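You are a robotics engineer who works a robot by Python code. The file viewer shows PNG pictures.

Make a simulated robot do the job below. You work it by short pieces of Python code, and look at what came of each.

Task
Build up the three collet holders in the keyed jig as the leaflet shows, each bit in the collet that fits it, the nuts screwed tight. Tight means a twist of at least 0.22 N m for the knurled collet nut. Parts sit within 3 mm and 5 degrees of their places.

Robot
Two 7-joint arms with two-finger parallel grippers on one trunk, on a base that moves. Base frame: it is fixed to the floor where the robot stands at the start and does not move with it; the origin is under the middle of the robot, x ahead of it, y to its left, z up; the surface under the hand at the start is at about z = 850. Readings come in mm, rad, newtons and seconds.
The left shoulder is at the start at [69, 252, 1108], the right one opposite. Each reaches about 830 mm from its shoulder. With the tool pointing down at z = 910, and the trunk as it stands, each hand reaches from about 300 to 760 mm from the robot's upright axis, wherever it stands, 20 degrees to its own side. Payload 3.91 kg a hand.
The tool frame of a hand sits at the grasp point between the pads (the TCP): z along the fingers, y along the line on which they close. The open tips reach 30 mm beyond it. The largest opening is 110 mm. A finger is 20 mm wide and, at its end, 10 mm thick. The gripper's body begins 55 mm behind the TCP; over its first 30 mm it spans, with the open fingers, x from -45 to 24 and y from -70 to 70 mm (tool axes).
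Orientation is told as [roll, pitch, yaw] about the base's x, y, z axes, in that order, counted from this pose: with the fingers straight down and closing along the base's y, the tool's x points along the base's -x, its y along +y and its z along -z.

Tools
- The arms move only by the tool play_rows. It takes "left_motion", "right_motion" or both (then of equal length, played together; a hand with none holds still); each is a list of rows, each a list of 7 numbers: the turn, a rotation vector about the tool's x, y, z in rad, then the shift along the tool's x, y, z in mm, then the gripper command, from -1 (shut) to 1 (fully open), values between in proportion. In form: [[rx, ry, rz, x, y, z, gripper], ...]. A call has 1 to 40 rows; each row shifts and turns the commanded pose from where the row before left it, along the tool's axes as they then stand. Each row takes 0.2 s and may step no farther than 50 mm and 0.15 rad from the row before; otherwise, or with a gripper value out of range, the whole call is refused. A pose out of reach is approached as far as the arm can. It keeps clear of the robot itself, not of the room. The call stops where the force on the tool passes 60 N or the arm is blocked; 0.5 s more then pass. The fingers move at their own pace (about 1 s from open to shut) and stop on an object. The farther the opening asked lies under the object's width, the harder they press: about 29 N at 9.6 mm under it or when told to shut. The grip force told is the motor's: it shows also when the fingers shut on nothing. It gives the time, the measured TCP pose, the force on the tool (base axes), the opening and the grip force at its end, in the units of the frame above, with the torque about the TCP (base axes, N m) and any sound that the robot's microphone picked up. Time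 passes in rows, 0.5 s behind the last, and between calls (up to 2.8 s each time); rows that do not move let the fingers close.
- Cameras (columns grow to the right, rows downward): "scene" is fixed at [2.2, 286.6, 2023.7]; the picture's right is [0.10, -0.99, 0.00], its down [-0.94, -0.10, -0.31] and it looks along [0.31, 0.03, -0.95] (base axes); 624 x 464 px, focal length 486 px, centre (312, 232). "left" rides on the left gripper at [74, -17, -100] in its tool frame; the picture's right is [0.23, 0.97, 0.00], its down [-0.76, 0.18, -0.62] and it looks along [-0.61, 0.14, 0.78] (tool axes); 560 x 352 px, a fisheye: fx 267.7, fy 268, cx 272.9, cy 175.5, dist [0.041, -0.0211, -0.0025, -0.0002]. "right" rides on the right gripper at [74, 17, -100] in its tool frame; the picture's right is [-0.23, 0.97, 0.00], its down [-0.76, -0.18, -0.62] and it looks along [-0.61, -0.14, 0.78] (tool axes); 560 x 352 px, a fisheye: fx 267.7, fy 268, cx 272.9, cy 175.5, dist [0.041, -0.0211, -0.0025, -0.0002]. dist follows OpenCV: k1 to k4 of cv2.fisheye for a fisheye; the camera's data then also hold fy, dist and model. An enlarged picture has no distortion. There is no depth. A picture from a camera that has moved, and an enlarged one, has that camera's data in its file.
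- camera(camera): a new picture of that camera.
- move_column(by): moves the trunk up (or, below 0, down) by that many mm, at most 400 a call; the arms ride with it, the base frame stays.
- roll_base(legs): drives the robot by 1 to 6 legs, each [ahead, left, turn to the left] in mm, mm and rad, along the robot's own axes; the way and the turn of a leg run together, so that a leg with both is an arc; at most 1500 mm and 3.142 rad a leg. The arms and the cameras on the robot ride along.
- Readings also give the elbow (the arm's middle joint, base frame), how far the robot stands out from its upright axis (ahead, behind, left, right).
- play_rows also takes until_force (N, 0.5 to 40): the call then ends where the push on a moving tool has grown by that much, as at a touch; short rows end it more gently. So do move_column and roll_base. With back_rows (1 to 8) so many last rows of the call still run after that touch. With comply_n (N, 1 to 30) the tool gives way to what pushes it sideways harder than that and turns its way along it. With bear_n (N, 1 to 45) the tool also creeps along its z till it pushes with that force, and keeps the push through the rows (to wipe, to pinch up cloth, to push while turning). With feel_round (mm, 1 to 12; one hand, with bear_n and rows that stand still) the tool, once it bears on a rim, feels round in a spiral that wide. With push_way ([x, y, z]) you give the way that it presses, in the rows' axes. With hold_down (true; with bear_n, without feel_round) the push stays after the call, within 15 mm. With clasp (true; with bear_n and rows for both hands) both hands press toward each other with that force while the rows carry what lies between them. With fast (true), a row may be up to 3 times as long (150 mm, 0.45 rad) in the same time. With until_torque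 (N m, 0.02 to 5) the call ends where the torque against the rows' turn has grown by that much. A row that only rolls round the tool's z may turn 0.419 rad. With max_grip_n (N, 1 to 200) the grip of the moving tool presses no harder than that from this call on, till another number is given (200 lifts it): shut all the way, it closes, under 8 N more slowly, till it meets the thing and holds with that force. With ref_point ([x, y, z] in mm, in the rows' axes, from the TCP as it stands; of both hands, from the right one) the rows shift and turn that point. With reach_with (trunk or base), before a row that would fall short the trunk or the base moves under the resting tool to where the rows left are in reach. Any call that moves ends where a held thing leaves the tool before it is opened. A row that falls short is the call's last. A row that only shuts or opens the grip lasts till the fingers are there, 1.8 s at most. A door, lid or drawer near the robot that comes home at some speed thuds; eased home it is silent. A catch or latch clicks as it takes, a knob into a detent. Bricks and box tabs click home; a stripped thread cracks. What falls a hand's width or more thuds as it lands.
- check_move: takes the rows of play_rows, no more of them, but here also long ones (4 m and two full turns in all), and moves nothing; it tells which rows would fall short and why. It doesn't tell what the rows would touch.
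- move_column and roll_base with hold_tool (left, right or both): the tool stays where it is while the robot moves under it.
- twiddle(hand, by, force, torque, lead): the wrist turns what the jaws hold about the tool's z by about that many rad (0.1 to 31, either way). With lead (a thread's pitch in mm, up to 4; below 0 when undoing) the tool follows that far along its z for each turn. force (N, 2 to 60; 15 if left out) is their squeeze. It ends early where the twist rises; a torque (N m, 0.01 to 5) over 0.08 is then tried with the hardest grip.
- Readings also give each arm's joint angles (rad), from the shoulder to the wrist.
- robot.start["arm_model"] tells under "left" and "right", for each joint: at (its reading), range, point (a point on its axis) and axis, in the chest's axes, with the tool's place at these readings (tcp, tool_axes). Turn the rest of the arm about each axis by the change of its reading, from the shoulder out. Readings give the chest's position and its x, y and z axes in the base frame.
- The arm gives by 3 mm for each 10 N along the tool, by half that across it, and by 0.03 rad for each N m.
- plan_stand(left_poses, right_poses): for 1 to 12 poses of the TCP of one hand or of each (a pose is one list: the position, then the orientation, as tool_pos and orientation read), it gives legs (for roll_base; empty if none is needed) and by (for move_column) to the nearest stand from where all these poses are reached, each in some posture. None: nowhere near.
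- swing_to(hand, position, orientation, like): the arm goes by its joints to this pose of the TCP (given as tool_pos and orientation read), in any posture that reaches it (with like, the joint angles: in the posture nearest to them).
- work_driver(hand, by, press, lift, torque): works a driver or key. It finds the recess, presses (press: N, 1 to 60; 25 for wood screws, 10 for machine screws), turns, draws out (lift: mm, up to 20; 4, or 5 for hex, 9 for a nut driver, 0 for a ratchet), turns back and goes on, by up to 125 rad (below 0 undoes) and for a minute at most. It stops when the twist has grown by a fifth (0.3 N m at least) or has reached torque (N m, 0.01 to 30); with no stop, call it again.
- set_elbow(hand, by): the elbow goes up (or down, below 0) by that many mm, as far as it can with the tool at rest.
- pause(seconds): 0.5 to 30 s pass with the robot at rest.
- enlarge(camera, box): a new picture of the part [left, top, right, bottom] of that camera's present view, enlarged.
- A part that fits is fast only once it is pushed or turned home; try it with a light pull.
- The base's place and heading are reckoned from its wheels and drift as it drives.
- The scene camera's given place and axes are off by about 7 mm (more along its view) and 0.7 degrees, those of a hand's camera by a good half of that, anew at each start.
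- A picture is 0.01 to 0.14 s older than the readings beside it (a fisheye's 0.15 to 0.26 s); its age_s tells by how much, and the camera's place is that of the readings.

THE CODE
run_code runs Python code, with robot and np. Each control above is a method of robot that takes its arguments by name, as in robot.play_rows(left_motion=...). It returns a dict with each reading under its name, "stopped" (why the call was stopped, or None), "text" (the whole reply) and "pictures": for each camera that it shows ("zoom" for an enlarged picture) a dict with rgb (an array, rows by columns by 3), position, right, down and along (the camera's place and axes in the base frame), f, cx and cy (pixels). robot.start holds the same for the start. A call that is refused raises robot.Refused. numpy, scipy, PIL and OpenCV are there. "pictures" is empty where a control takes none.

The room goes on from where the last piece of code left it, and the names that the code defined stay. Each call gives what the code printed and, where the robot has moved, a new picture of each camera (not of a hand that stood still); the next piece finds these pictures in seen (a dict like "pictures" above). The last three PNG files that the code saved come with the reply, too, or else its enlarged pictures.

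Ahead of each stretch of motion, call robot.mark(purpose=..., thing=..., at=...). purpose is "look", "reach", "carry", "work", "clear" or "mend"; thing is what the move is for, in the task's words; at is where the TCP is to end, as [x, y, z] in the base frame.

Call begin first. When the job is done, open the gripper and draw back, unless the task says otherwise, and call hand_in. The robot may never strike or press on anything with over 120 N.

Request:
begin()

```text
The code runs in /workdir/runs/start0.
time: 0.0
left_tool_pos: [320.2, 373.5, 1155.0]
left_orientation: [0.0, 0.0, 0.002]
left_wrist_force: [-0.4, -0.8, -1.5]
left_torque: [0.01, 0.01, 0.03]
left_finger_gap: 109.9
left_finger_force: 0.0
left_joint angles: [0.714, 2.112, 0.302, 2.122, 2.3, -1.686, 0.623]
left_elbow: [64.0, 534.4, 1287.2]
right_tool_pos: [361.9, 47.0, 1182.0]
right_orientation: [0.0, -0.002, 0.001]
right_wrist_force: [0.0, -0.2, 0.0]
right_torque: [0.0, -0.04, 0.01]
right_finger_gap: 109.8
right_finger_force: 0.0
right_joint angles: [2.461, 0.026, -1.155, 1.574, -1.155, 1.962, -1.429]
right_elbow: [375.4, -232.1, 1245.8]
trunk travel left (down, up): [-373.0, 141.0]
robot x, y, heading: [-0.0, -0.4, -0.001]
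stands out: [446.0, 300.0, 614.0, 318.0]
chest position: [52.7, -0.5, 1118.4]
chest axes: [[0.8735, 0.0, -0.4869], [0.0, 1.0, 0.0], [0.4869, 0.0, 0.8735]]
at 0 s; pictures: scene, right, left
```

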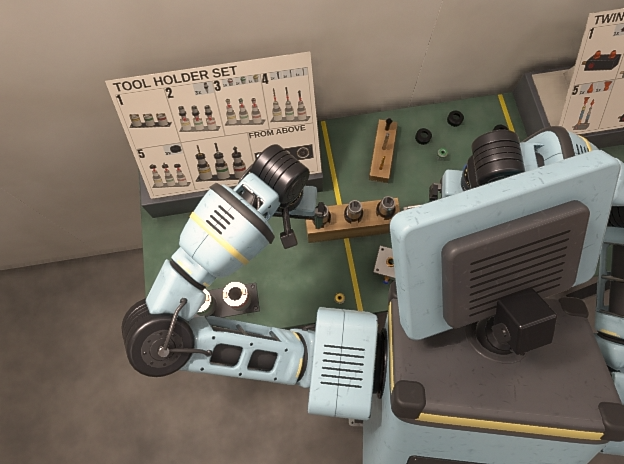

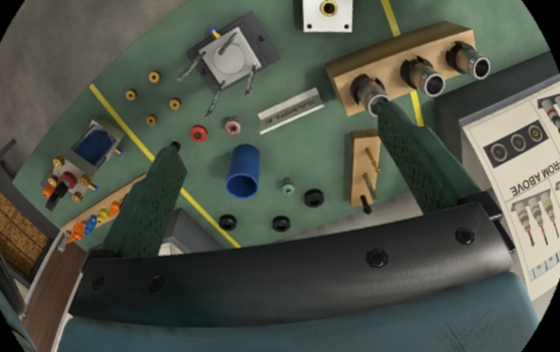

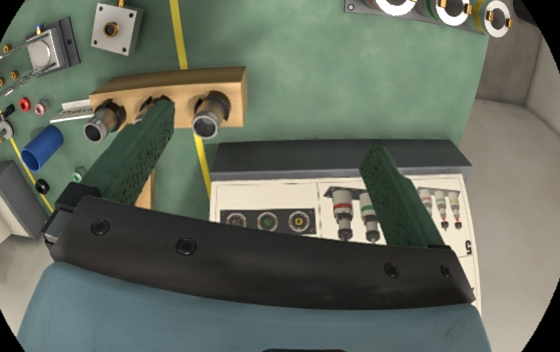

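```python
from PIL import Image
import cv2
def save(p,name): Image.fromarray(np.asarray(p['rgb']).astype(np.uint8)).save(name)
r=robot.enlarge(camera='scene',box=[100,45,330,215]); save(r['pictures']['zoom'],'a.png')
print({k:(v if k!='rgb' else v.shape) for k,v in r['pictures']['zoom'].items()})
r=robot.enlarge(camera='scene',box=[290,90,510,260]); save(r['pictures']['zoom'],'b.png')
r=robot.enlarge(camera='scene',box=[140,200,400,350]); save(r['pictures']['zoom'],'c.png')
print(robot.start.keys())
for c in robot.start['pictures']: print({k:(v if k!='rgb' else v.shape) for k,v in robot.start['pictures'][c].items()})
print(robot.start['arm_model'])
```

```text
{'position': array([   2.2,  286.6, 2023.7]), 'right': array([ 0.1017, -0.9948,  0.    ]), 'down': array([-0.9444, -0.0965, -0.3143]), 'along': array([ 0.3127,  0.032 , -0.9493]), 'f': 1318.2, 'cx': 575.2, 'cy': 508.7, 'age_s': 0.12, 'rgb': (464, 624, 3)}
dict_keys(['stopped', 'text', 'time', 'left_tool_pos', 'left_orientation', 'left_wrist_force', 'left_torque', 'left_finger_gap', 'left_finger_force', 'left_joint angles', 'left_elbow', 'right_tool_pos', 'right_orientation', 'right_wrist_force', 'right_torque', 'right_finger_gap', 'right_finger_force', 'right_joint angles', 'right_elbow', 'trunk travel left (down, up)', 'robot x, y, heading', 'stands out', 'chest position', 'chest axes', 'pictures', 'arm_model'])
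{'position': array([   2.2,  286.6, 2023.7]), 'right': array([ 0.1017, -0.9948,  0.    ]), 'down': array([-0.9444, -0.0965, -0.3143]), 'along': array([ 0.3127,  0.032 , -0.9493]), 'f': 485.9, 'cx': 312.0, 'cy': 232.0, 'age_s': 0.12, 'rgb': (464, 624, 3)}
{'position': array([ 289.8,   63. , 1282.2]), 'right': array([2.273e-01, 9.738e-01, 7.000e-04]), 'down': array([ 0.7613, -0.1782,  0.6235]), 'along': array([ 0.6073, -0.1411, -0.7818]), 'f': 267.7, 'cx': 272.9, 'cy': 175.5, 'fy': 268.0, 'dist': array([ 0.041 , -0.0211, -0.0025, -0.0002]), 'model': 'fisheye', 'age_s': 0.237, 'rgb': (352, 560, 3)}
{'position': array([ 246.1,  356.4, 1256.2]), 'right': array([-2.300e-01,  9.732e-01, -6.000e-04]), 'down': array([0.7599, 0.18  , 0.6246]), 'along': array([ 0.6079,  0.1432, -0.781 ]), 'f': 267.7, 'cx': 272.9, 'cy': 175.5, 'fy': 268.0, 'dist': array([ 0.041 , -0.0211, -0.0025, -0.0002]), 'model': 'fisheye', 'age_s': 0.206, 'rgb': (352, 560, 3)}
{'left': {'at': [0.71454, 2.1115, 0.30247, 2.12145, 2.30087, -1.68581, 0.62378], 'range': [[-1.15192, 2.96706], [-0.40143, 2.56563], [-2.56563, 2.56563], [0.03491, 2.51327], [-2.86234, 2.86234], [-2.00713, 2.00713], [-3.00197, 3.00197]], 'point': [[20.0, 182.0, 0.0], [20.0, 252.0, 0.0], [-13.7, 337.6, 38.8], [-75.6, 532.7, 154.0], [-11.8, 495.3, 225.3], [123.6, 374.3, 328.5], [150.4, 374.2, 280.5]], 'axis': [[0.0, -1.0, 0.0], [0.7554, 0.0, 0.6553], [0.3373, -0.8573, -0.3888], [0.7613, 0.4914, -0.4231], [-0.6484, 0.5793, -0.494], [-0.5095, -0.8123, -0.2839], [-0.4875, 0.0006, 0.8731]], 'slides': [False, False, False, False, False, False, False], 'tcp': [216.3, 374.2, 162.6], 'tool_axes': [[-0.8731, -0.0012, -0.4875], [-0.0007, 1.0, -0.0011], [0.4875, -0.0006, -0.8731]]}, 'right': {'at': [2.46022, 0.02705, -1.15611, 1.57499, -1.15628, 1.96227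, -1.4296], 'range': [[-1.15192, 2.96706], [-0.40143, 2.56563], [-2.56563, 2.56563], [0.03491, 2.51327], [-2.86234, 2.86234], [-2.00713, 2.00713], [-3.00197, 3.00197]], 'point': [[20.0, -182.0, 0.0], [20.0, -252.0, 0.0], [82.9, -254.7, 77.5], [220.6, -233.5, 266.6], [209.9, -144.3, 316.4], [147.3, 46.9, 372.8], [174.1, 46.9, 324.8]], 'axis': [[0.0, -1.0, 0.0], [0.7768, 0.0, -0.6298], [0.6296, -0.027, 0.7765], [-0.7177, -0.4028, 0.568], [-0.3001, 0.915, 0.2697], [-0.8642, -0.1411, -0.483], [0.4878, 0.0002, -0.8729]], 'slides': [False, False, False, False, False, False, False], 'tcp': [239.9, 46.9, 206.9], 'tool_axes': [[-0.8729, -0.0004, -0.4878], [-0.0004, 1.0, 0.0], [0.4878, 0.0002, -0.8729]]}}
at 0 s; pictures: a.png, b.png, c.png
```

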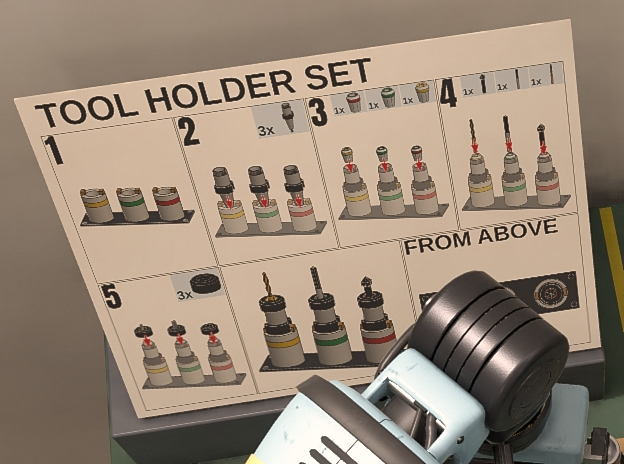

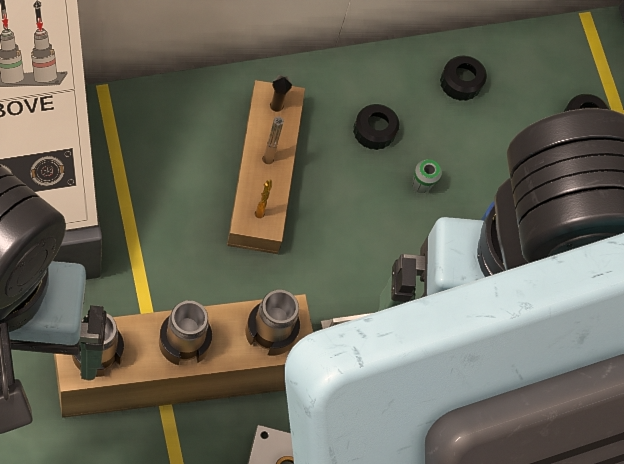

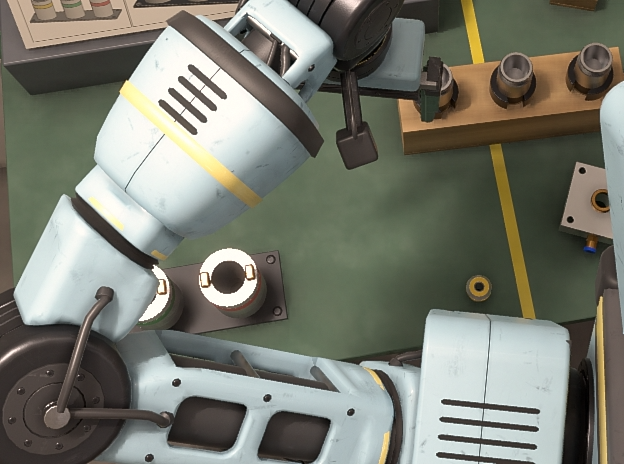

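```python
def zoom(cam,box,name=None):
    r=robot.enlarge(camera=cam,box=[int(round(b)) for b in box]); p=r['pictures']['zoom']
    if name: save(p,name)
    return p
zoom('scene',[160,72,265,140],'a.png')
zoom('scene',[240,65,325,130],'b.png')
zoom('scene',[135,130,260,200],'c.png')
```

```text
at 0 s; pictures: a.png, b.png, c.png
```

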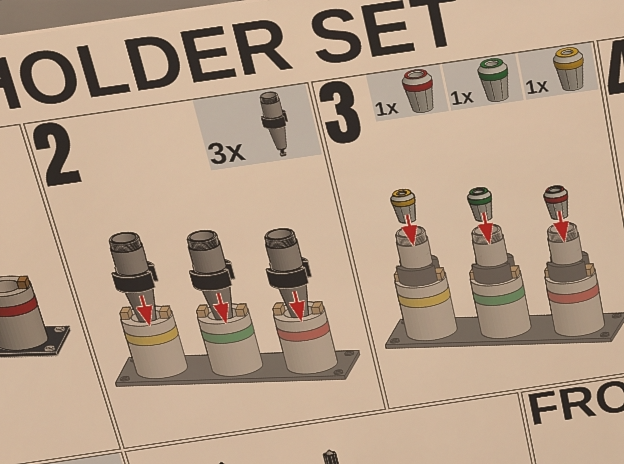

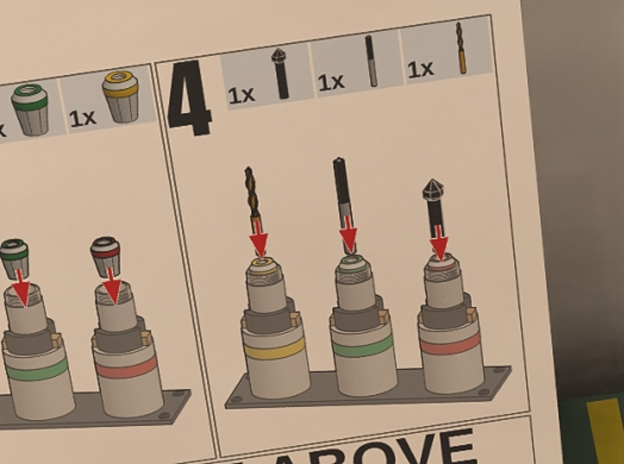

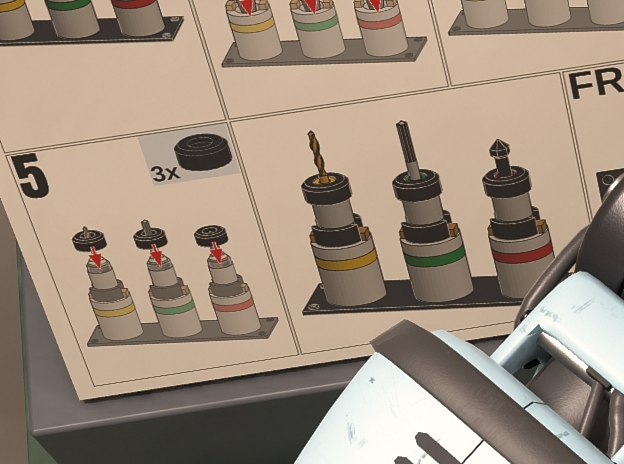

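```python
zoom('right',[170,90,350,240],'a.png')
zoom('right',[320,10,510,150],'b.png')
zoom('left',[200,160,480,260],'c.png')
```

```text
at 0 s; pictures: a.png, b.png, c.png
```

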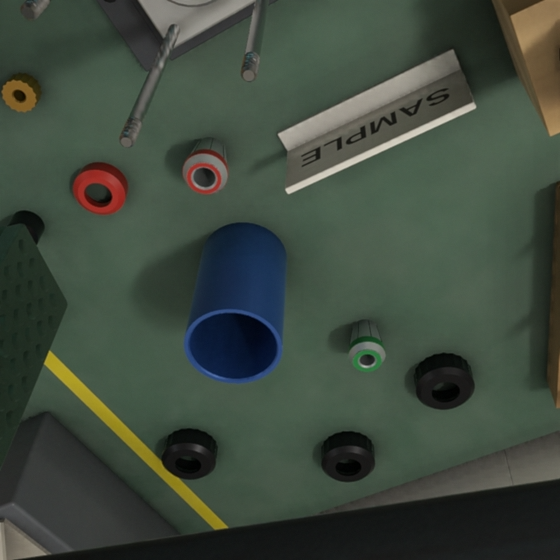

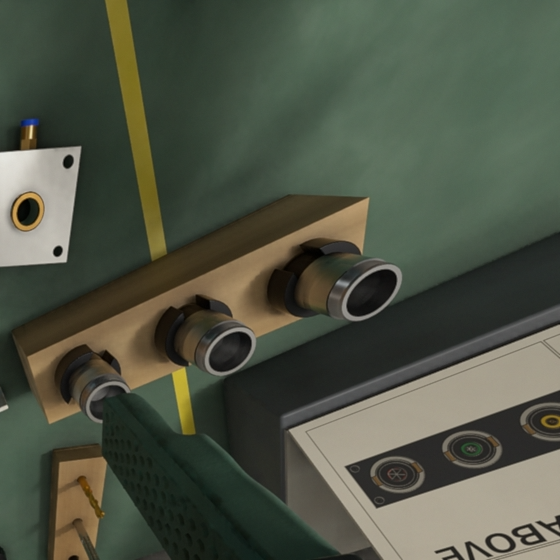

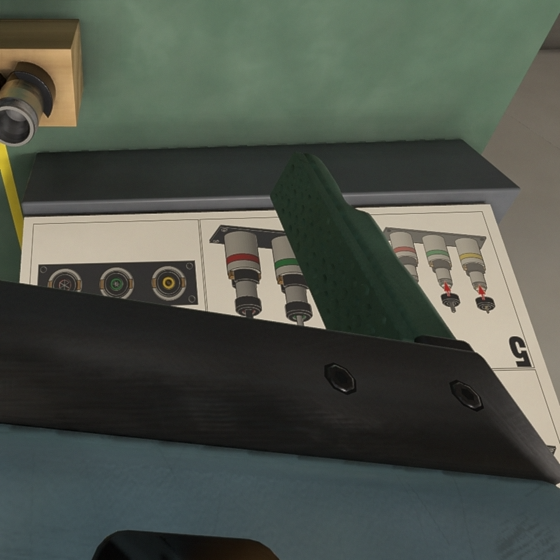

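```python
Z={}
Z['s_jig']=zoom('scene',[180,265,284,342],'a.png')
Z['l_jig']=zoom('left',[335,0,525,60],'b.png')
Z['s_hold']=zoom('scene',[302,175,406,252],'c.png')
```

```text
at 0 s; pictures: a.png, b.png, c.png
```

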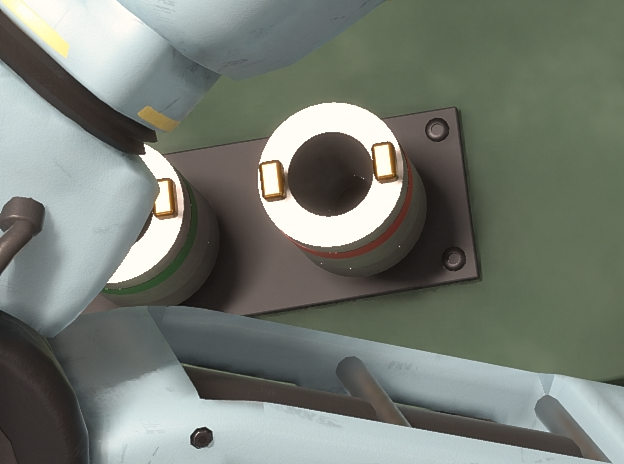

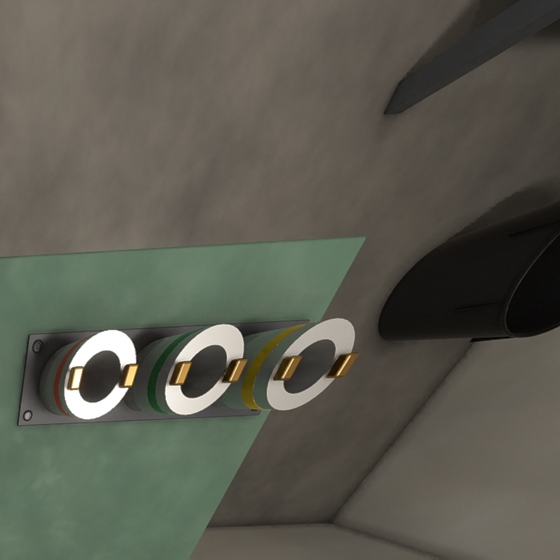

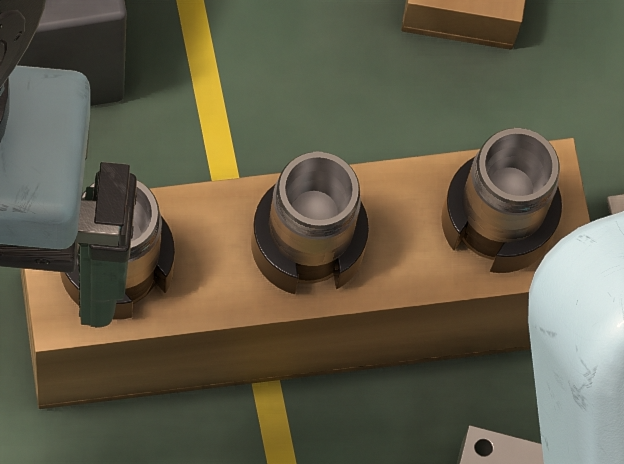

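```python
Z['l_hold']=zoom('left',[75,50,255,170],'a.png')
Z['s_bits']=zoom('scene',[364,105,468,182],'b.png')
Z['r_bits']=zoom('right',[320,125,410,220],'c.png')
```

```text
at 0 s; pictures: a.png, b.png, c.png
```

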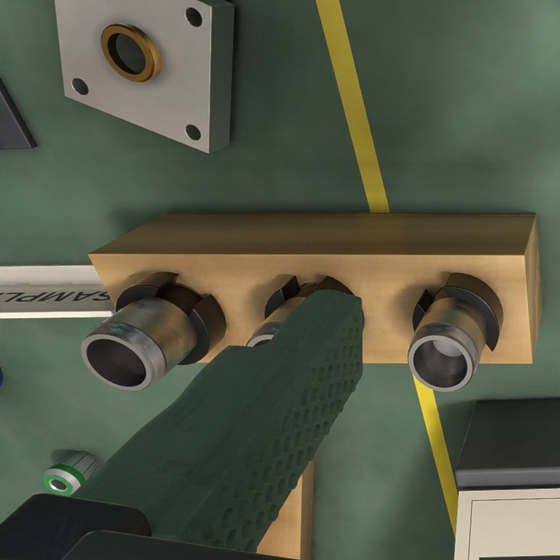

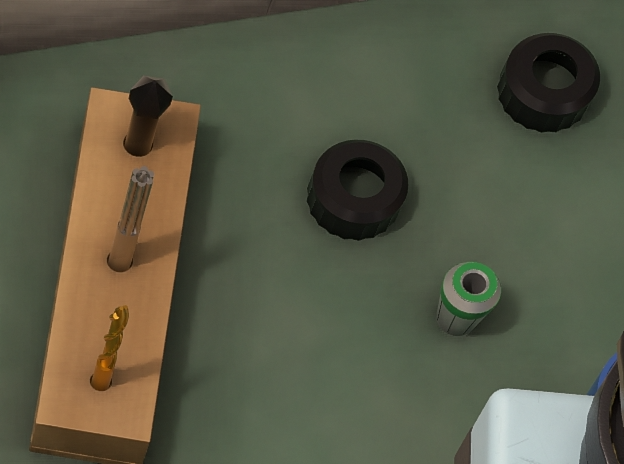

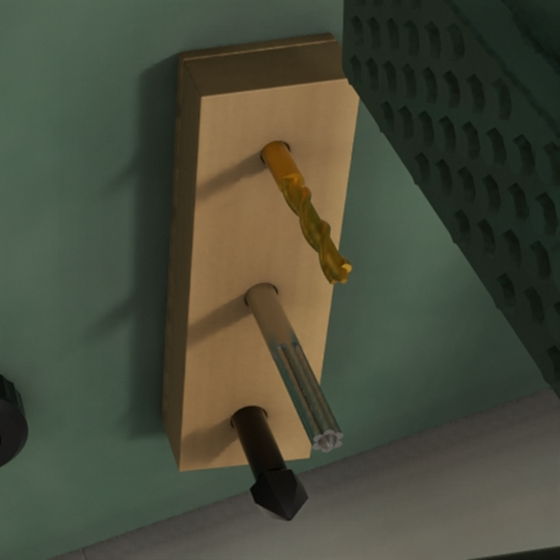

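```python
from scipy.spatial.transform import Rotation as Rot
from scipy.optimize import least_squares
np.set_printoptions(precision=2,suppress=True,linewidth=160)
def camR(p): return np.stack([p['right'],p['down'],p['along']],1)
def ray(p,u,v):
    if p.get('model')=='fisheye':
        K=np.array([[p['f'],0,p['cx']],[0,p['fy'],p['cy']],[0,0,1.]])
        xy=cv2.fisheye.undistortPoints(np.array([[[u,v]]],float),K,np.array(p['dist'],float))[0,0]
    else: xy=[(u-p['cx'])/p['f'],(v-p['cy'])/p.get('fy',p['f'])]
    d=camR(p)@np.array([xy[0],xy[1],1.]); return np.array(p['position'],float),d/np.linalg.norm(d)
def proj(p,X):
    X=np.atleast_2d(np.array(X,float)); c=np.linalg.solve(camR(p),(X-p['position']).T).T
    if p.get('model')=='fisheye':
        r=np.hypot(c[:,0],c[:,1]); th=np.arctan2(r,c[:,2]); k=p['dist']
        td=th*(1+k[0]*th**2+k[1]*th**4+k[2]*th**6+k[3]*th**8); s=td/np.maximum(r,1e-9)
        return np.stack([p['f']*c[:,0]*s+p['cx'],p['fy']*c[:,1]*s+p['cy']],1)
    return np.stack([p['f']*c[:,0]/c[:,2]+p['cx'],p.get('fy',p['f'])*c[:,1]/c[:,2]+p['cy']],1)
def onz(p,u,v,z):
    o,d=ray(p,u,v); return o+d*(z-o[2])/d[2]
def tri(*obs):
    A=np.zeros((3,3));b=np.zeros(3);rs=[ray(*o) for o in obs]
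    for o,d in rs:
        M=np.eye(3)-np.outer(d,d);A+=M;b+=M@o
    X=np.linalg.solve(A,b)
    return X,np.array([np.linalg.norm(np.cross(X-o,d)) for o,d in rs])
Z['r_hold']=zoom('right',[320,10,510,150])
Z['r_parts']=zoom('right',[170,90,350,240])
for k in Z: print(k,{a:b for a,b in Z[k].items() if a in('f','cx','cy','along','model')})
print('holder R top',tri((Z['s_hold'],519,164),(Z['l_hold'],116,361),(Z['r_hold'],107,401)))
print('holder M top',tri((Z['s_hold'],319,189),(Z['r_hold'],226,349)))
print('holder L top',tri((Z['l_hold'],441,362),(Z['r_hold'],371,290)))
print('jig red top',tri((Z['s_jig'],331,174),(Z['l_jig'],101,374)))
print('key r',tri((Z['s_jig'],384,160),(Z['l_jig'],77,378)))
print('key l',tri((Z['s_jig'],271,179),(Z['l_jig'],131,375)))
print('key g',tri((Z['s_jig'],163,196),(Z['l_jig'],184,373)))
print('green collet top',tri((Z['s_bits'],475,282),(Z['r_parts'],367,359),(Z['l_hold'],59,484)))
print('nut1 top',tri((Z['s_bits'],362,177),(Z['r_parts'],445,389)))
print('nut2 top',tri((Z['s_bits'],555,69),(Z['r_parts'],348,466)))
print('drill hole',tri((Z['s_bits'],102,381),(Z['r_bits'],276,153)),'tip',tri((Z['s_bits'],120,312),(Z['r_bits'],340,272)))
print('reamer hole',tri((Z['s_bits'],121,261),(Z['r_bits'],261,295)),'tip',tri((Z['s_bits'],143,177),(Z['r_bits'],328,440)))
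print('csk hole',tri((Z['s_bits'],138,143),(Z['r_bits'],249,418)),'tip',tri((Z['s_bits'],153,85),(Z['r_bits'],288,517)))
print('bit rack corner',tri((Z['s_bits'],154,440),(Z['r_bits'],200,97)),tri((Z['s_bits'],199,104),(Z['r_bits'],180,470)))
print('rack corner',tri((Z['s_hold'],37,351),(Z['l_hold'],526,255),(Z['r_hold'],368,198)),tri((Z['s_hold'],39,406),(Z['l_hold'],537,213),(Z['r_hold'],290,196)))
print('jig plate corner',tri((Z['s_jig'],457,108),(Z['l_jig'],20,425)),tri((Z['s_jig'],477,276),(Z['l_jig'],30,335)))
```

```text
s_jig {'along': array([ 0.31,  0.03, -0.95]), 'f': 2915.1, 'cx': 792.0, 'cy': -197.0}
l_jig {'along': array([ 0.61,  0.14, -0.78]), 'f': 295.6, 'cx': -74.1, 'cy': 633.7}
s_hold {'along': array([ 0.31,  0.03, -0.95]), 'f': 2915.1, 'cx': 60.0, 'cy': 343.0}
l_hold {'along': array([ 0.61,  0.14, -0.78]), 'f': 612.8, 'cx': 600.9, 'cy': 476.5}
s_bits {'along': array([ 0.31,  0.03, -0.95]), 'f': 2915.1, 'cx': -312.0, 'cy': 763.0}
r_bits {'along': array([ 0.61, -0.14, -0.78]), 'f': 1438.9, 'cx': -253.0, 'cy': 298.1}
r_hold {'along': array([ 0.61, -0.14, -0.78]), 'f': 431.7, 'cx': -77.1, 'cy': 522.6}
r_parts {'along': array([ 0.61, -0.14, -0.78]), 'f': 777.3, 'cx': 322.8, 'cy': 314.2}
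holder R top (array([435.31, 159.02, 991.96]), array([5.71, 2.99, 3.26]))
holder M top (array([ 412.6 ,  230.12, 1000.75]), array([2.61, 2.61]))
holder L top (array([401.83, 313.89, 991.6 ]), array([0.6, 0.6]))
jig red top (array([197.6 , 483.62, 944.82]), array([4.82, 4.82]))
key r (array([204.42, 464.78, 947.77]), array([5.35, 5.35]))
key l (array([193.06, 504.65, 949.67]), array([5.05, 5.05]))
key g (array([182.67, 542.8 , 951.79]), array([5.08, 5.08]))
green collet top (array([636.1 ,  11.32, 887.59]), array([6.97, 3.97, 3.99]))
nut1 top (array([669.26,  60.19, 899.96]), array([0.1, 0.1]))
nut2 top (array([730.26, -21.3 , 901.83]), array([1.11, 1.11]))
drill hole (array([556.92, 167.  , 911.29]), array([2.41, 2.41])) tip (array([558.83, 167.77, 969.31]), array([1.98, 1.98]))
reamer hole (array([613.6 , 162.14, 910.87]), array([1.87, 1.87])) tip (array([615.34, 162.92, 977.91]), array([1.52, 1.52]))
csk hole (array([672.05, 157.88, 908.9 ]), array([1.46, 1.46])) tip (array([672.21, 158.16, 955.85]), array([1.8, 1.8]))
bit rack corner (array([530.53, 144.43, 913.62]), array([1.99, 1.99])) (array([693.64, 132.7 , 908.78]), array([1.05, 1.05]))
rack corner (array([361.11, 338.21, 934.37]), array([7.4 , 5.17, 3.76])) (array([361.54, 338.03, 859.26]), array([7.43, 4.87, 4.33]))
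jig plate corner (array([242.06, 451.49, 877.  ]), array([6.79, 6.79])) (array([176.84, 436.39, 858.48]), array([5.72, 5.72]))
at 0 s; pictures: 017_zoom.png, 018_zoom.png
```

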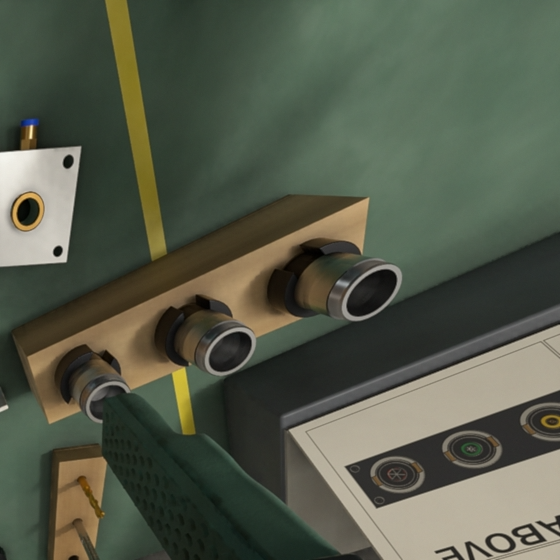

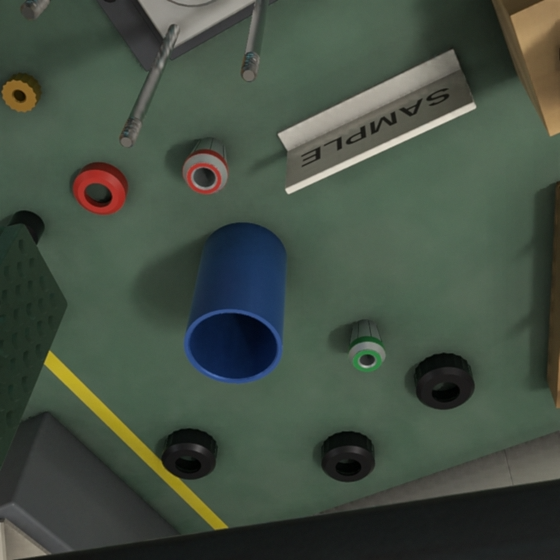

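```python
S0=robot.start['pictures']
sc=S0['scene']
Z['s_ycol']=zoom('scene',[300,255,404,332],'a.png')
Z['r_rods']=zoom('right',[110,0,300,150],'b.png')
Z['s_right']=zoom('scene',[420,0,624,460],'c.png')
print('yellow collet',onz(sc,340,297,880))
for uv in [(290,348),(390,332),(145,250),(322,121),(515,93),(361,312)]: print(uv,onz(sc,*uv,850))
p=Z['r_parts']
for n,uv,z in [('red collet',(204,177),880),('green',(367,359),880),('nut1',(445,389),868),('nut2',(348,466),868),('nut3',(188,461),868),('blue base',(243,255),850),('red ring',(99,190),860)]: print(n,onz(p,*uv,z))
p=Z['s_bits']
for n,uv,z in [('green',(475,282),880),('nut1',(362,177),868),('nut2',(555,69),868)]: print(n,onz(p,*uv,z))
```

```text
yellow collet [223.97 242.49 880.  ]
(290, 348) [ 96.89 348.48 850.  ]
(390, 332) [158.08 115.81 850.  ]
(145, 250) [298.71 738.92 850.  ]
(322, 121) [711.81 331.5  850.  ]
(515, 93) [ 856.26 -199.61  850.  ]
(361, 312) [198.55 187.87 850.  ]
red collet [487.38 -53.55 880.  ]
green [647.93  11.23 880.  ]
nut1 [700.9   60.04 868.  ]
nut2 [768.85 -27.58 868.  ]
nut3 [ 733.62 -151.3   868.  ]
blue base [563.9  -55.56 850.  ]
red ring [ 491.03 -125.2   860.  ]
green [634.29   5.41 880.  ]
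nut1 [688.3   53.65 868.  ]
nut2 [752.58 -31.77 868.  ]
at 0 s; pictures: a.png, b.png, c.png
```

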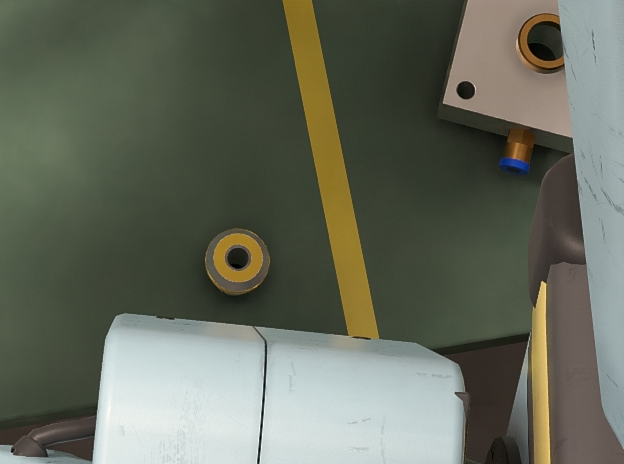

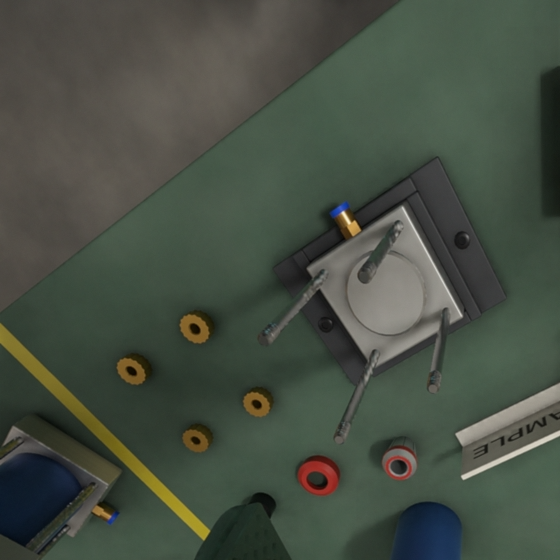

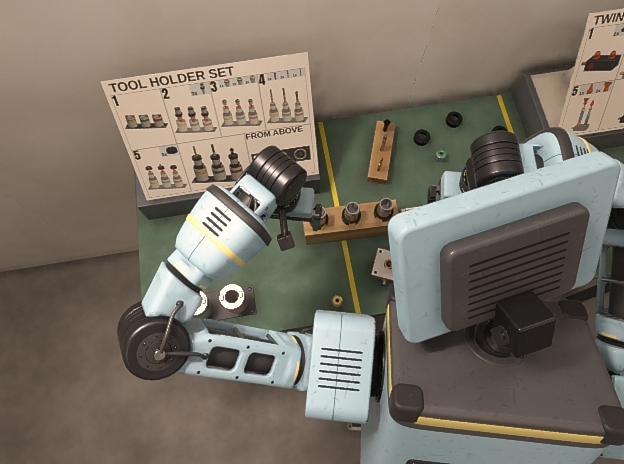

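```python
R0=np.diag([-1.,1,-1])
def Rof(o): return Rot.from_euler('xyz',o).as_matrix()@R0
def oof(R): return Rot.from_matrix(R@R0.T).as_euler('xyz')
def Ryaw(d): return Rof([0,0,np.radians(d)])
tg={'holdL':[405,315,985],'holdR':[440,160,985],'jigR':[197,484,1000],'jigY':[160,640,1000],'jigYup':[160,640,1120],'ycol':[220,245,890],'rcol':[485,-55,890],'gcol':[642,10,890],'nut1':[695,58,885],'nut2':[762,-28,885],'nut3':[728,-152,885],'drill':[560,167,960],'csk':[675,158,950]}
for n,p in tg.items():
    for h in ['left','right']:
        try:
            r=robot.plan_stand(**{h+'_poses':[p+[0,0,0]]}); print(n,h,r['text'][:200].replace('\n',' | '))
        except robot.Refused as e: print(n,h,'ref',e)
r=robot.plan_stand(left_poses=[p+[0,0,0] for n,p in tg.items() if n not in('holdL',)]); print(r['text'])
r=robot.plan_stand(left_poses=[p+[0,0,0] for n,p in tg.items() if n[:3] in('jig','nut')]); print(r['text'])
```

```text
holdL left legs: [] | by: 0.0
holdL right legs: [[75.0, 75.0, 0.0], [0.0, 0.0, 0.262]] | by: 0.0
holdR left legs: [] | by: 0.0
holdR right legs: [[0.0, 75.0, 0.0]] | by: 0.0
jigR left legs: [] | by: 0.0
jigR right legs: [[-150.0, 375.0, 0.0]] | by: 0.0
jigY left legs: [] | by: 0.0
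jigY right legs: [[-225.0, 525.0, 0.0]] | by: 0.0
jigYup left legs: [] | by: 0.0
jigYup right legs: [[-150.0, 450.0, 0.0], [0.0, 0.0, 0.262]] | by: 0.0
ycol left legs: [[-75.0, 0.0, 0.0]] | by: 100.0
ycol right legs: [[-75.0, 75.0, 0.0]] | by: 0.0
rcol left legs: [] | by: 0.0
rcol right legs: [] | by: 0.0
gcol left legs: [[150.0, 0.0, 0.0]] | by: 0.0
gcol right legs: [[150.0, 0.0, 0.0]] | by: 0.0
nut1 left legs: [[150.0, 0.0, 0.0]] | by: 0.0
nut1 right legs: [[150.0, 0.0, 0.0], [0.0, 0.0, 0.262]] | by: 0.0
nut2 left legs: [[150.0, -150.0, 0.0], [0.0, 0.0, -0.262]] | by: 0.0
nut2 right legs: [[150.0, 75.0, 0.0], [0.0, 0.0, 0.262]] | by: 0.0
nut3 left legs: [[150.0, -150.0, 0.0], [0.0, 0.0, -0.262]] | by: 0.0
nut3 right legs: [[150.0, 0.0, 0.0]] | by: 0.0
drill left legs: [] | by: 0.0
drill right legs: [[75.0, 150.0, 0.0]] | by: 0.0
csk left legs: [[150.0, 0.0, 0.0]] | by: 0.0
csk right legs: [[150.0, 75.0, 0.0], [0.0, 0.0, 0.262]] | by: 0.0
legs: None
by: None
legs: [[75.0, 0.0, 0.0], [0.0, 0.0, -0.524]]
by: 0.0
at 0 s; pictures: scene
```

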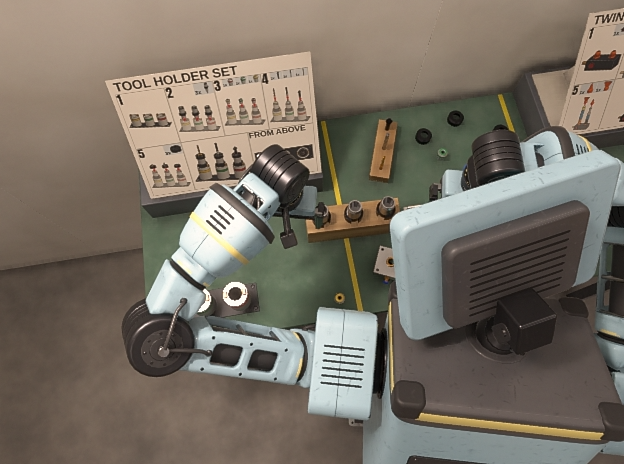

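```python
AM=robot.start['arm_model']
def rotm(a,t):
    a=np.array(a,float);a/=np.linalg.norm(a);K=np.array([[0,-a[2],a[1]],[a[2],0,-a[0]],[-a[1],a[0],0]])
    return np.eye(3)+np.sin(t)*K+(1-np.cos(t))*K@K
def chest(r): return np.array(r['chest position'],float),np.array(r['chest axes'],float).T
def fk(h,q,ch,full=False):
    m=AM[h];R=np.eye(3);t=np.zeros(3);P=[];A=[]
    for i in range(7):
        p=np.array(m['point'][i]);P.append(R@p+t);A.append(R@np.array(m['axis'][i]))
        Ri=rotm(m['axis'][i],q[i]-m['at'][i]);t=R@(p-Ri@p)+t;R=R@Ri
    cp,cR=ch
    pos=cp+cR@(R@np.array(m['tcp'])+t);Rt=cR@R@np.array(m['tool_axes']).T
    if full: return pos,Rt,np.array([cp+cR@p for p in P]),np.array([cR@a for a in A])
    return pos,Rt
ch0=chest(robot.start)
for h in['left','right']:
    o=fk(h,robot.start[h+'_joint angles'],ch0,True);print(o[0],oof(o[1]));print(o[2])
def ik(h,p,R,q0,ch,it=80,marg=0.03):
    q=np.array(q0,float);rg=np.array(AM[h]['range'])
    for _ in range(it):
        pos,Rt,P,A=fk(h,q,ch,True)
        e=np.r_[(p-pos)/300,Rot.from_matrix(R@Rt.T).as_rotvec()]
        if np.linalg.norm(e)<1e-4:break
        J=np.vstack([np.cross(A,pos-P).T/300,A.T])
        dq=J.T@np.linalg.solve(J@J.T+1e-3*np.eye(6),e)
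        sat=((q+dq<rg[:,0]+marg)|(q+dq>rg[:,1]-marg))&((q<=rg[:,0]+marg+1e-6)|(q>=rg[:,1]-marg-1e-6))
        if sat.any():
            J[:,sat]=0;dq=J.T@np.linalg.solve(J@J.T+1e-3*np.eye(6),e)
        dq*=min(1,0.3/max(abs(dq).max(),1e-9));q=np.clip(q+dq,rg[:,0]+marg,rg[:,1]-marg)
    return q,np.linalg.norm(e[:3])*300,np.linalg.norm(e[3:]),P[3]
q0=robot.start['left_joint angles']
for n,p in tg.items():
    for yaw in[-76,0,104]:
        q,ep,er,el=ik('left',np.array(p,float),Ryaw(yaw),q0,ch0);print(n,yaw,q,round(ep,1),round(er,3),el)
```

```text
[ 320.78  373.85 1154.82] [0. 0. 0.]
[[  70.17  181.5  1108.66]
 [  70.17  251.5  1108.66]
 [  59.64  337.07 1159.01]
 [  61.72  532.12 1289.86]
 [ 152.2   494.69 1320.94]
 [ 320.74  373.66 1344.87]
 [ 320.73  373.64 1289.89]]
[ 362.5    46.81 1182.85] [ 0. -0.  0.]
[[  70.17 -182.5  1108.66]
 [  70.17 -252.5  1108.66]
 [ 162.82 -255.1  1145.81]
 [ 375.07 -233.66 1244.12]
 [ 389.9  -144.5  1292.93]
 [ 362.54   46.6  1372.85]
 [ 362.53   46.66 1317.87]]
holdL -76 [-0.02  2.16  0.54  2.19  1.95 -1.24 -0.46] 0.0 0.0 [ 192.59  519.96 1265.48]
holdL 0 [ 0.08  2.29  0.37  2.19  2.05 -1.1   0.79] 0.0 0.0 [ 189.86  495.24 1303.38]
holdL 104 [ 0.17  2.53  0.16  2.19  2.27 -0.87  2.43] 0.0 0.0 [ 189.82  437.58 1359.08]
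holdR -76 [-0.4   2.54  0.98  2.04  2.   -1.2  -0.14] 0.0 0.0 [ 306.72  420.47 1273.43]
holdR 0 [-0.4   2.54  0.98  2.04  2.   -1.2   1.19] 0.0 0.0 [ 306.82  420.46 1273.3 ]
holdR 104 [-0.38  2.54  0.96  2.03  2.02 -1.19  2.97] 3.4 0.012 [ 303.71  420.84 1277.31]
jigR -76 [-0.74  1.    1.72  2.44  1.79 -1.97 -0.99] 0.0 0.0 [ -77.33  547.94 1063.74]
jigR 0 [ 1.66  2.3  -1.05  2.44  1.9  -1.49  0.2 ] 0.0 0.0 [-109.63  516.11 1205.14]
jigR 104 [ 1.43  2.41 -0.97  2.44  1.97 -1.3   1.94] 0.0 0.0 [-102.98  492.9  1261.62]
jigY -76 [ 1.84  2.3  -1.26  1.96  1.77 -1.63 -1.64] 0.0 0.0 [-122.67  518.55 1164.79]
jigY 0 [ 1.76  2.32 -1.24  1.96  1.8  -1.57 -0.32] 0.0 0.0 [-122.02  514.67 1182.53]
jigY 104 [ 1.55  2.37 -1.21  1.96  1.91 -1.41  1.44] 0.0 0.0 [-113.96  503.3  1228.43]
jigYup -76 [ 1.78  2.22 -0.86  1.79  1.87 -1.97 -1.63] 0.0 0.0 [ -98.54  530.49 1181.8 ]
jigYup 0 [ 1.78  2.22 -0.86  1.79  1.87 -1.98 -0.3 ] 0.0 0.0 [ -98.17  531.05 1180.51]
jigYup 104 [ 1.54  2.35 -0.86  1.79  2.01 -1.77  1.43] 0.0 0.0 [-107.15  503.83 1237.28]
ycol -76 [-0.41  2.27  0.64  2.48  1.71 -1.05  0.01] 80.2 0.169 [ 267.09  493.71 1227.87]
ycol 0 [-0.41  2.28  0.63  2.48  1.71 -1.04  1.34] 80.1 0.169 [ 267.69  491.82 1230.65]
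ycol 104 [-0.16  2.54  0.31  2.48  1.9  -0.7   2.97] 79.0 0.177 [ 266.08  433.41 1309.11]
rcol -76 [-1.12  2.54  1.86  2.03  1.3  -1.54  0.08] 132.6 0.261 [ 360.32  416.3  1091.  ]
rcol 0 [-1.12  2.54  1.6   1.85  1.48 -1.45  1.66] 177.8 0.437 [ 357.19  417.22 1151.24]
rcol 104 [-1.12  2.54  1.62  1.66  1.62 -1.41  2.97] 196.4 0.241 [ 358.02  417.08 1145.82]
gcol -76 [-1.12  2.54  1.62  1.41  1.48 -1.46 -0.05] 201.9 0.491 [ 358.98  417.1  1137.34]
gcol 0 [-1.12  2.54  1.57  1.67  1.43 -1.27  1.1 ] 177.2 0.441 [ 360.12  417.37 1100.19]
gcol 104 [-1.12  2.54  1.85  1.66  1.3  -1.45  2.89] 135.7 0.276 [ 360.3   416.3  1090.77]
nut1 -76 [-1.12  2.54  1.52  1.52  1.47 -1.23 -0.37] 162.3 0.424 [ 360.25  417.08 1098.88]
nut1 0 [-1.12  2.54  1.59  1.33  1.49 -1.4   1.06] 176.1 0.356 [ 359.22  417.25 1133.82]
nut1 104 [-1.12  2.54  1.86  1.51  1.29 -1.43  2.74] 131.7 0.278 [ 360.31  416.3  1090.94]
nut2 -76 [-1.12  2.54  1.62  1.2   1.46 -1.38 -0.07] 305.7 0.687 [ 359.6   417.09 1130.22]
nut2 0 [-0.94  2.54  1.56  1.39  1.42 -1.19  1.08] 262.9 0.578 [ 360.14  417.33 1100.02]
nut2 104 [-1.12  2.54  1.67  1.13  1.41 -1.44  2.97] 330.0 0.644 [ 359.82  416.81 1129.35]
nut3 -76 [-1.12  2.54  1.68  1.24  1.4  -1.42  0.32] 411.6 1.035 [ 359.54  416.75 1133.39]
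nut3 0 [-1.12  2.54  1.62  1.31  1.43 -1.38  1.57] 392.6 0.884 [ 359.3   417.06 1134.17]
nut3 104 [-1.12  2.54  1.59  1.47  1.42 -1.28  2.97] 346.0 0.387 [ 358.79  417.29 1138.08]
drill -76 [-0.87  2.54  1.42  1.57  1.73 -1.52 -0.33] 15.9 0.049 [ 360.71  416.56 1108.75]
drill 0 [-1.12  2.54  1.77  1.57  1.53 -1.73  1.01] 15.5 0.047 [ 357.93  416.42 1149.32]
drill 104 [-0.9   2.54  1.45  1.57  1.71 -1.54  2.81] 17.0 0.051 [ 360.56  416.71 1102.47]
csk -76 [-0.92  2.54  1.4   1.17  1.71 -1.47 -0.46] 119.8 0.323 [ 360.73  416.51 1107.25]
csk 0 [-0.96  2.54  1.5   1.19  1.63 -1.5   0.86] 113.1 0.296 [ 360.29  416.96 1098.33]
csk 104 [-1.12  2.54  1.79  1.2   1.44 -1.64  2.68] 114.3 0.302 [ 359.56  416.37 1135.6 ]
at 0 s; pictures: none, as the robot has not moved
```

```python
rng=np.random.default_rng(0)
def allik(h,p,R,ch,n=40):
    rg=np.array(AM[h]['range']);out=[];best=1e9
    for _ in range(n):
        q,ep,er,el=ik(h,np.array(p,float),R,rng.uniform(rg[:,0],rg[:,1]),ch,it=60)
        best=min(best,ep+er*300)
        if ep<0.5 and er<0.003: out.append((q,el,np.minimum(q-rg[:,0],rg[:,1]-q)[:6].min()))
    return out,best
import time;t=time.time()
for n,p in tg.items():
    s,b=allik('left',p,Ryaw(0),ch0,30);br={}
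    for q,el,m in s:
        k=(int(q[1]>1.57),int(q[5]>0))
        if k not in br or m>br[k][2]: br[k]=(q,el,m)
    print(n,round(b,1))
    for k in sorted(br): print('   ',k,br[k][0],br[k][1].round(),round(br[k][2],2))
print(time.time()-t)
```

```text
holdL 0.0
    (0, 0) [ 1.87  1.18 -1.1   2.19  1.67 -1.84  1.01] [ 222.  549. 1090.] 0.17
    (0, 1) [ 2.51  1.2  -1.85  2.19 -1.37  1.59 -2.17] [ 207.  551. 1163.] 0.32
    (1, 0) [-0.35  1.99  0.97  2.19  1.83 -1.47  0.94] [ 201.  545. 1200.] 0.32
    (1, 1) [ 0.05  2.24  0.43  2.19 -1.13  1.15 -2.32] [ 191.  505. 1290.] 0.32
holdR 0.0
    (0, 0) [ 2.51  0.69 -1.88  2.04  1.86 -1.41  1.27] [ 323.  442. 1216.] 0.45
    (0, 1) [ 2.77  0.59 -2.19  2.04 -1.12  1.18 -1.96] [ 305.  417. 1280.] 0.2
    (1, 0) [-0.4   2.54  0.98  2.04  2.   -1.2   1.19] [ 307.  420. 1273.] 0.03
    (1, 1) [-0.4   2.54  0.98  2.04 -1.14  1.21 -1.95] [ 307.  420. 1273.] 0.03
jigR 0.0
    (0, 0) [-0.99  0.97  1.86  2.44  1.82 -1.83  0.3 ] [ -94.  543. 1105.] 0.07
    (0, 1) [ 2.07 -0.04  1.23  2.44  1.32  1.79  0.71] [ 404.  268. 1115.] 0.07
    (1, 0) [ 2.38  2.14 -1.41  2.44  1.79 -1.96  0.33] [ -79.  548. 1067.] 0.05
    (1, 1) [ 1.57  2.34 -1.01  2.44 -1.21  1.41 -2.97] [-108.  508. 1228.] 0.07
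jigY 0.0
    (0, 0) [-0.87  0.91  1.77  1.96  1.59 -1.93 -0.28] [-108.  533. 1080.] 0.07
    (0, 1) [2.25 0.4  1.37 1.96 1.37 1.63 0.76] [ 361.  407. 1165.] 0.37
    (1, 0) [ 1.67  2.34 -1.22  1.96  1.85 -1.5  -0.34] [-120.  510. 1202.] 0.22
    (1, 1) [ 1.09  2.51 -1.19  1.96 -0.92  1.05  2.57] [ -59.  470. 1326.] 0.05
jigYup 0.0
    (0, 0) [ 2.74  0.28  1.26  1.79 -2.21 -1.52 -2.16] [ 310.  370. 1308.] 0.22
    (0, 1) [2.92 0.23 1.37 1.79 0.78 1.38 1.11] [ 278.  357. 1348.] 0.05
    (1, 0) [ 1.3   2.5  -0.91  1.79  2.18 -1.55 -0.51] [ -97.  469. 1300.] 0.06
    (1, 1) [ 1.72  2.25 -0.86  1.79 -1.24  1.93  2.83] [-102.  525. 1194.] 0.08
ycol 130.9
rcol 0.0
    (0, 0) [ 2.1   0.06 -1.68  1.46  1.6  -1.47  1.4 ] [ 404.  241. 1111.] 0.46
    (0, 1) [ 2.12  0.06 -1.71  1.46 -1.52  1.44 -1.74] [ 404.  240. 1118.] 0.46
gcol 0.0
    (0, 0) [ 2.14 -0.08 -1.89  0.71  1.86 -1.41  0.75] [ 400.  197. 1120.] 0.32
    (0, 1) [ 1.84 -0.11 -1.02  0.7  -2.17  1.74 -2.44] [ 392.  188. 1046.] 0.27
nut1 15.8
nut2 118.2
nut3 154.2
drill 0.0
    (0, 0) [ 1.79  0.48 -1.01  1.55  1.28 -1.98  0.94] [ 369.  382. 1037.] 0.03
    (0, 1) [ 1.93  0.54 -1.23  1.55 -1.7   1.83 -2.16] [ 369.  397. 1075.] 0.18
csk 0.0
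    (0, 0) [ 2.3   0.19 -2.02  0.8   2.01 -1.44  0.53] [ 397.  289. 1167.] 0.55
    (0, 1) [ 2.24  0.22 -1.85  0.8  -1.29  1.5  -2.59] [ 399.  295. 1152.] 0.5
5.328322887420654
at 0 s; pictures: none, as the robot has not moved
```

```python
def Rz(t): return rotm([0,0,1],t)
def chest_at(x,y,th,dz=0,ch=ch0): return Rz(th)@ch[0]+np.array([x,y,dz]),Rz(th)@ch[1]
def bestq(h,p,R,q0,ch,it=40):
    rg=np.array(AM[h]['range']);p=np.array(p,float)
    q,ep,er,el=ik(h,p,R,q0,ch)
    if ep>1 or er>0.01: return q,-ep/300-er,el
    for _ in range(it):
        pos,Rt,P,A=fk(h,q,ch,True);J=np.vstack([np.cross(A,pos-P).T/300,A.T]);n=np.linalg.svd(J)[2][-1]
        g=1/(q-rg[:,0])**3-1/(rg[:,1]-q)**3;g[6]=0;s=n@g
        q2,ep,er,el2=ik(h,p,R,q+n*np.clip(s*0.004,-0.08,0.08),ch,it=4)
        if ep>1: break
        d=abs(q2-q).max();q,el=q2,el2
        if d<0.003:break
    return q,np.minimum(q-rg[:,0],rg[:,1]-q)[:6].min(),el
T1=[[405,315,985],[440,160,985],[440,160,1100],[197,484,990],[160,640,990],[160,640,1110],[220,245,885]]
res=[]
for dz in[0,100]:
  for x in[-100,-150,-200]:
    for y in[-100,0]:
        for th in[0,-0.25]:
            ch=chest_at(x,y,th,dz);m=[bestq('left',p,Ryaw(0),q0,ch,15)[1] for p in T1];print(dz,x,y,th,np.array(m))
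print('leg',onz(Z['l_jig'],387,112,0),'bin',onz(Z['l_jig'],380,325,0),'table corner',onz(Z['l_jig'],365,237,850),'room corner',onz(Z['l_jig'],332,523,0))
print('leaflet',tri((sc,322,178),(S0['left'],211,182)),tri((sc,150,198),(S0['left'],463,175)))
```

```text
0 -100 -100 0 [0.42 0.22 0.16 0.54 0.5  0.38 0.04]
0 -100 -100 -0.25 [ 0.52  0.46  0.4   0.22  0.3   0.26 -0.15]
0 -100 0 0 [ 0.33 -0.05 -0.18  0.27  0.48  0.36 -0.05]
0 -100 0 -0.25 [ 0.49  0.33  0.28  0.21  0.18  0.16 -0.28]
0 -150 -100 0 [0.35 0.12 0.05 0.53 0.45 0.36 0.21]
0 -150 -100 -0.25 [0.55 0.41 0.35 0.33 0.42 0.33 0.05]
0 -150 0 0 [ 0.26 -0.26 -0.33  0.4   0.54  0.39  0.16]
0 -150 0 -0.25 [ 0.51  0.28  0.23  0.31  0.28  0.24 -0.09]
0 -200 -100 0 [ 0.25 -0.12 -0.23  0.48  0.21  0.35  0.38]
0 -200 -100 -0.25 [0.54 0.34 0.28 0.46 0.48 0.35 0.21]
0 -200 0 0 [ 0.16 -0.47 -0.42  0.55  0.48  0.39  0.32]
0 -200 0 -0.25 [0.44 0.21 0.15 0.44 0.4  0.31 0.13]
100 -100 -100 0 [0.43 0.2  0.21 0.54 0.67 0.47 0.15]
100 -100 -100 -0.25 [ 0.61  0.46  0.45  0.25  0.35  0.3  -0.02]
100 -100 0 0 [ 0.33 -0.11 -0.07  0.25  0.54  0.47  0.09]
100 -100 0 -0.25 [ 0.47  0.32  0.32  0.18  0.2   0.18 -0.13]
100 -150 -100 0 [0.35 0.11 0.11 0.66 0.68 0.43 0.3 ]
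100 -150 -100 -0.25 [0.68 0.41 0.4  0.38 0.47 0.41 0.15]
100 -150 0 0 [ 0.25 -0.6  -0.24  0.38  0.67  0.5   0.25]
100 -150 0 -0.25 [0.53 0.27 0.28 0.29 0.32 0.28 0.07]
100 -200 -100 0 [ 0.24 -0.05 -0.14  0.59  0.54  0.14  0.43]
100 -200 -100 -0.25 [0.57 0.34 0.34 0.51 0.6  0.45 0.3 ]
100 -200 0 0 [ 0.15 -0.63 -0.44  0.45  0.69  0.46  0.25]
100 -200 0 -0.25 [0.45 0.2  0.21 0.42 0.46 0.39 0.22]
leg [-481.91 1252.14    0.  ] bin [-226.   1626.66    0.  ] table corner [ 57.17 694.19 850.  ] room corner [ 255.18 2103.66    0.  ]
leaflet (array([480.54, 320.01, 988.44]), array([8.66, 8.66])) (array([395.19, 707.18, 970.63]), array([1.28, 1.28]))
at 0 s; pictures: none, as the robot has not moved
```

```python
qr0=robot.start['right_joint angles']
T2=[[485,-55,885],[642,10,885],[762,-28,880],[728,-152,880],[560,167,970],[560,167,1100],[197,484,1000],[197,484,1120],[160,640,1000],[160,640,1120]]
for dz in[0,100]:
  for S in[(170,100),(200,110),(200,150)]:
    for th in[40,55,70]:
        t=np.radians(th);b=np.array(S)-(Rz(t)@[70,-252,0])[:2]
        ch=chest_at(b[0],b[1],t,dz);m=[bestq('right',p,Ryaw(th),qr0,ch,15)[1] for p in T2];print(dz,S,th,b.round(),round(182-b@[.967,.254]),np.array(m))
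r=robot.plan_stand(right_poses=[p+[0,0,0.8] for p in T2]); print(r['text'])
```

```text
0 (170, 100) 40 [-46. 248.] 163 [-0.14 -0.17 -0.48 -0.73  0.28  0.08  0.5   0.36  0.14  0.11]
0 (170, 100) 55 [-77. 187.] 209 [ 0.04 -0.4  -0.88 -0.74  0.38 -0.19  0.47  0.34  0.4   0.34]
0 (170, 100) 70 [-91. 120.] 239 [ 0.12  0.19  0.51  0.62 -0.15 -0.48  0.43  0.31  0.43  0.33]
0 (200, 110) 40 [-16. 258.] 132 [-0.14 -0.14 -0.43 -0.7   0.28  0.04  0.46  0.37  0.11  0.09]
0 (200, 110) 55 [-47. 197.] 177 [ 0.03 -0.4  -0.66  0.44  0.4  -0.24  0.46  0.35  0.37  0.32]
0 (200, 110) 70 [-61. 130.] 208 [ 0.14  0.17  0.44  0.63 -0.09 -0.53  0.44  0.32  0.44  0.33]
0 (200, 150) 40 [-16. 298.] 121 [-0.25 -0.24 -0.5  -0.71  0.34 -0.09  0.31  0.37  0.21  0.2 ]
0 (200, 150) 55 [-47. 237.] 167 [ 0.07 -0.47 -0.71  0.56  0.38 -0.37  0.31  0.35  0.46  0.35]
0 (200, 150) 70 [-61. 170.] 197 [ 0.24  0.21  0.53  0.66 -0.18 -0.18  0.31  0.31  0.45  0.34]
100 (170, 100) 40 [-46. 248.] 163 [-0.02 -0.16 -0.66 -0.7   0.52  0.23  0.47  0.49  0.15  0.14]
100 (170, 100) 55 [-77. 187.] 209 [ 0.31 -0.31 -0.63 -0.69  0.52  0.32  0.47  0.46  0.41  0.39]
100 (170, 100) 70 [-91. 120.] 239 [ 0.39  0.36  0.31  0.35 -0.13 -0.24  0.47  0.42  0.49  0.42]
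100 (200, 110) 40 [-16. 258.] 132 [ 0.35 -0.11 -0.7  -0.67  0.4   0.21  0.43  0.48  0.11  0.11]
100 (200, 110) 55 [-47. 197.] 177 [ 0.33 -0.27 -0.61  0.4   0.4   0.37  0.43  0.47  0.37  0.36]
100 (200, 110) 70 [-61. 130.] 208 [ 0.35  0.35  0.47  0.47 -0.08 -0.24  0.43  0.43  0.49  0.42]
100 (200, 150) 40 [-16. 298.] 121 [-0.09 -0.2  -0.62 -0.74  0.38  0.25  0.28  0.33  0.2   0.21]
100 (200, 150) 55 [-47. 237.] 167 [ 0.36 -0.33 -0.66  0.31  0.38  0.4   0.28  0.33  0.46  0.46]
100 (200, 150) 70 [-61. 170.] 197 [ 0.41  0.41  0.47  0.49 -0.16 -0.17  0.28  0.33  0.5   0.44]
legs: [[75.0, 225.0, 0.0], [0.0, 0.0, 1.047]]
by: 100.0
at 0 s; pictures: scene
```

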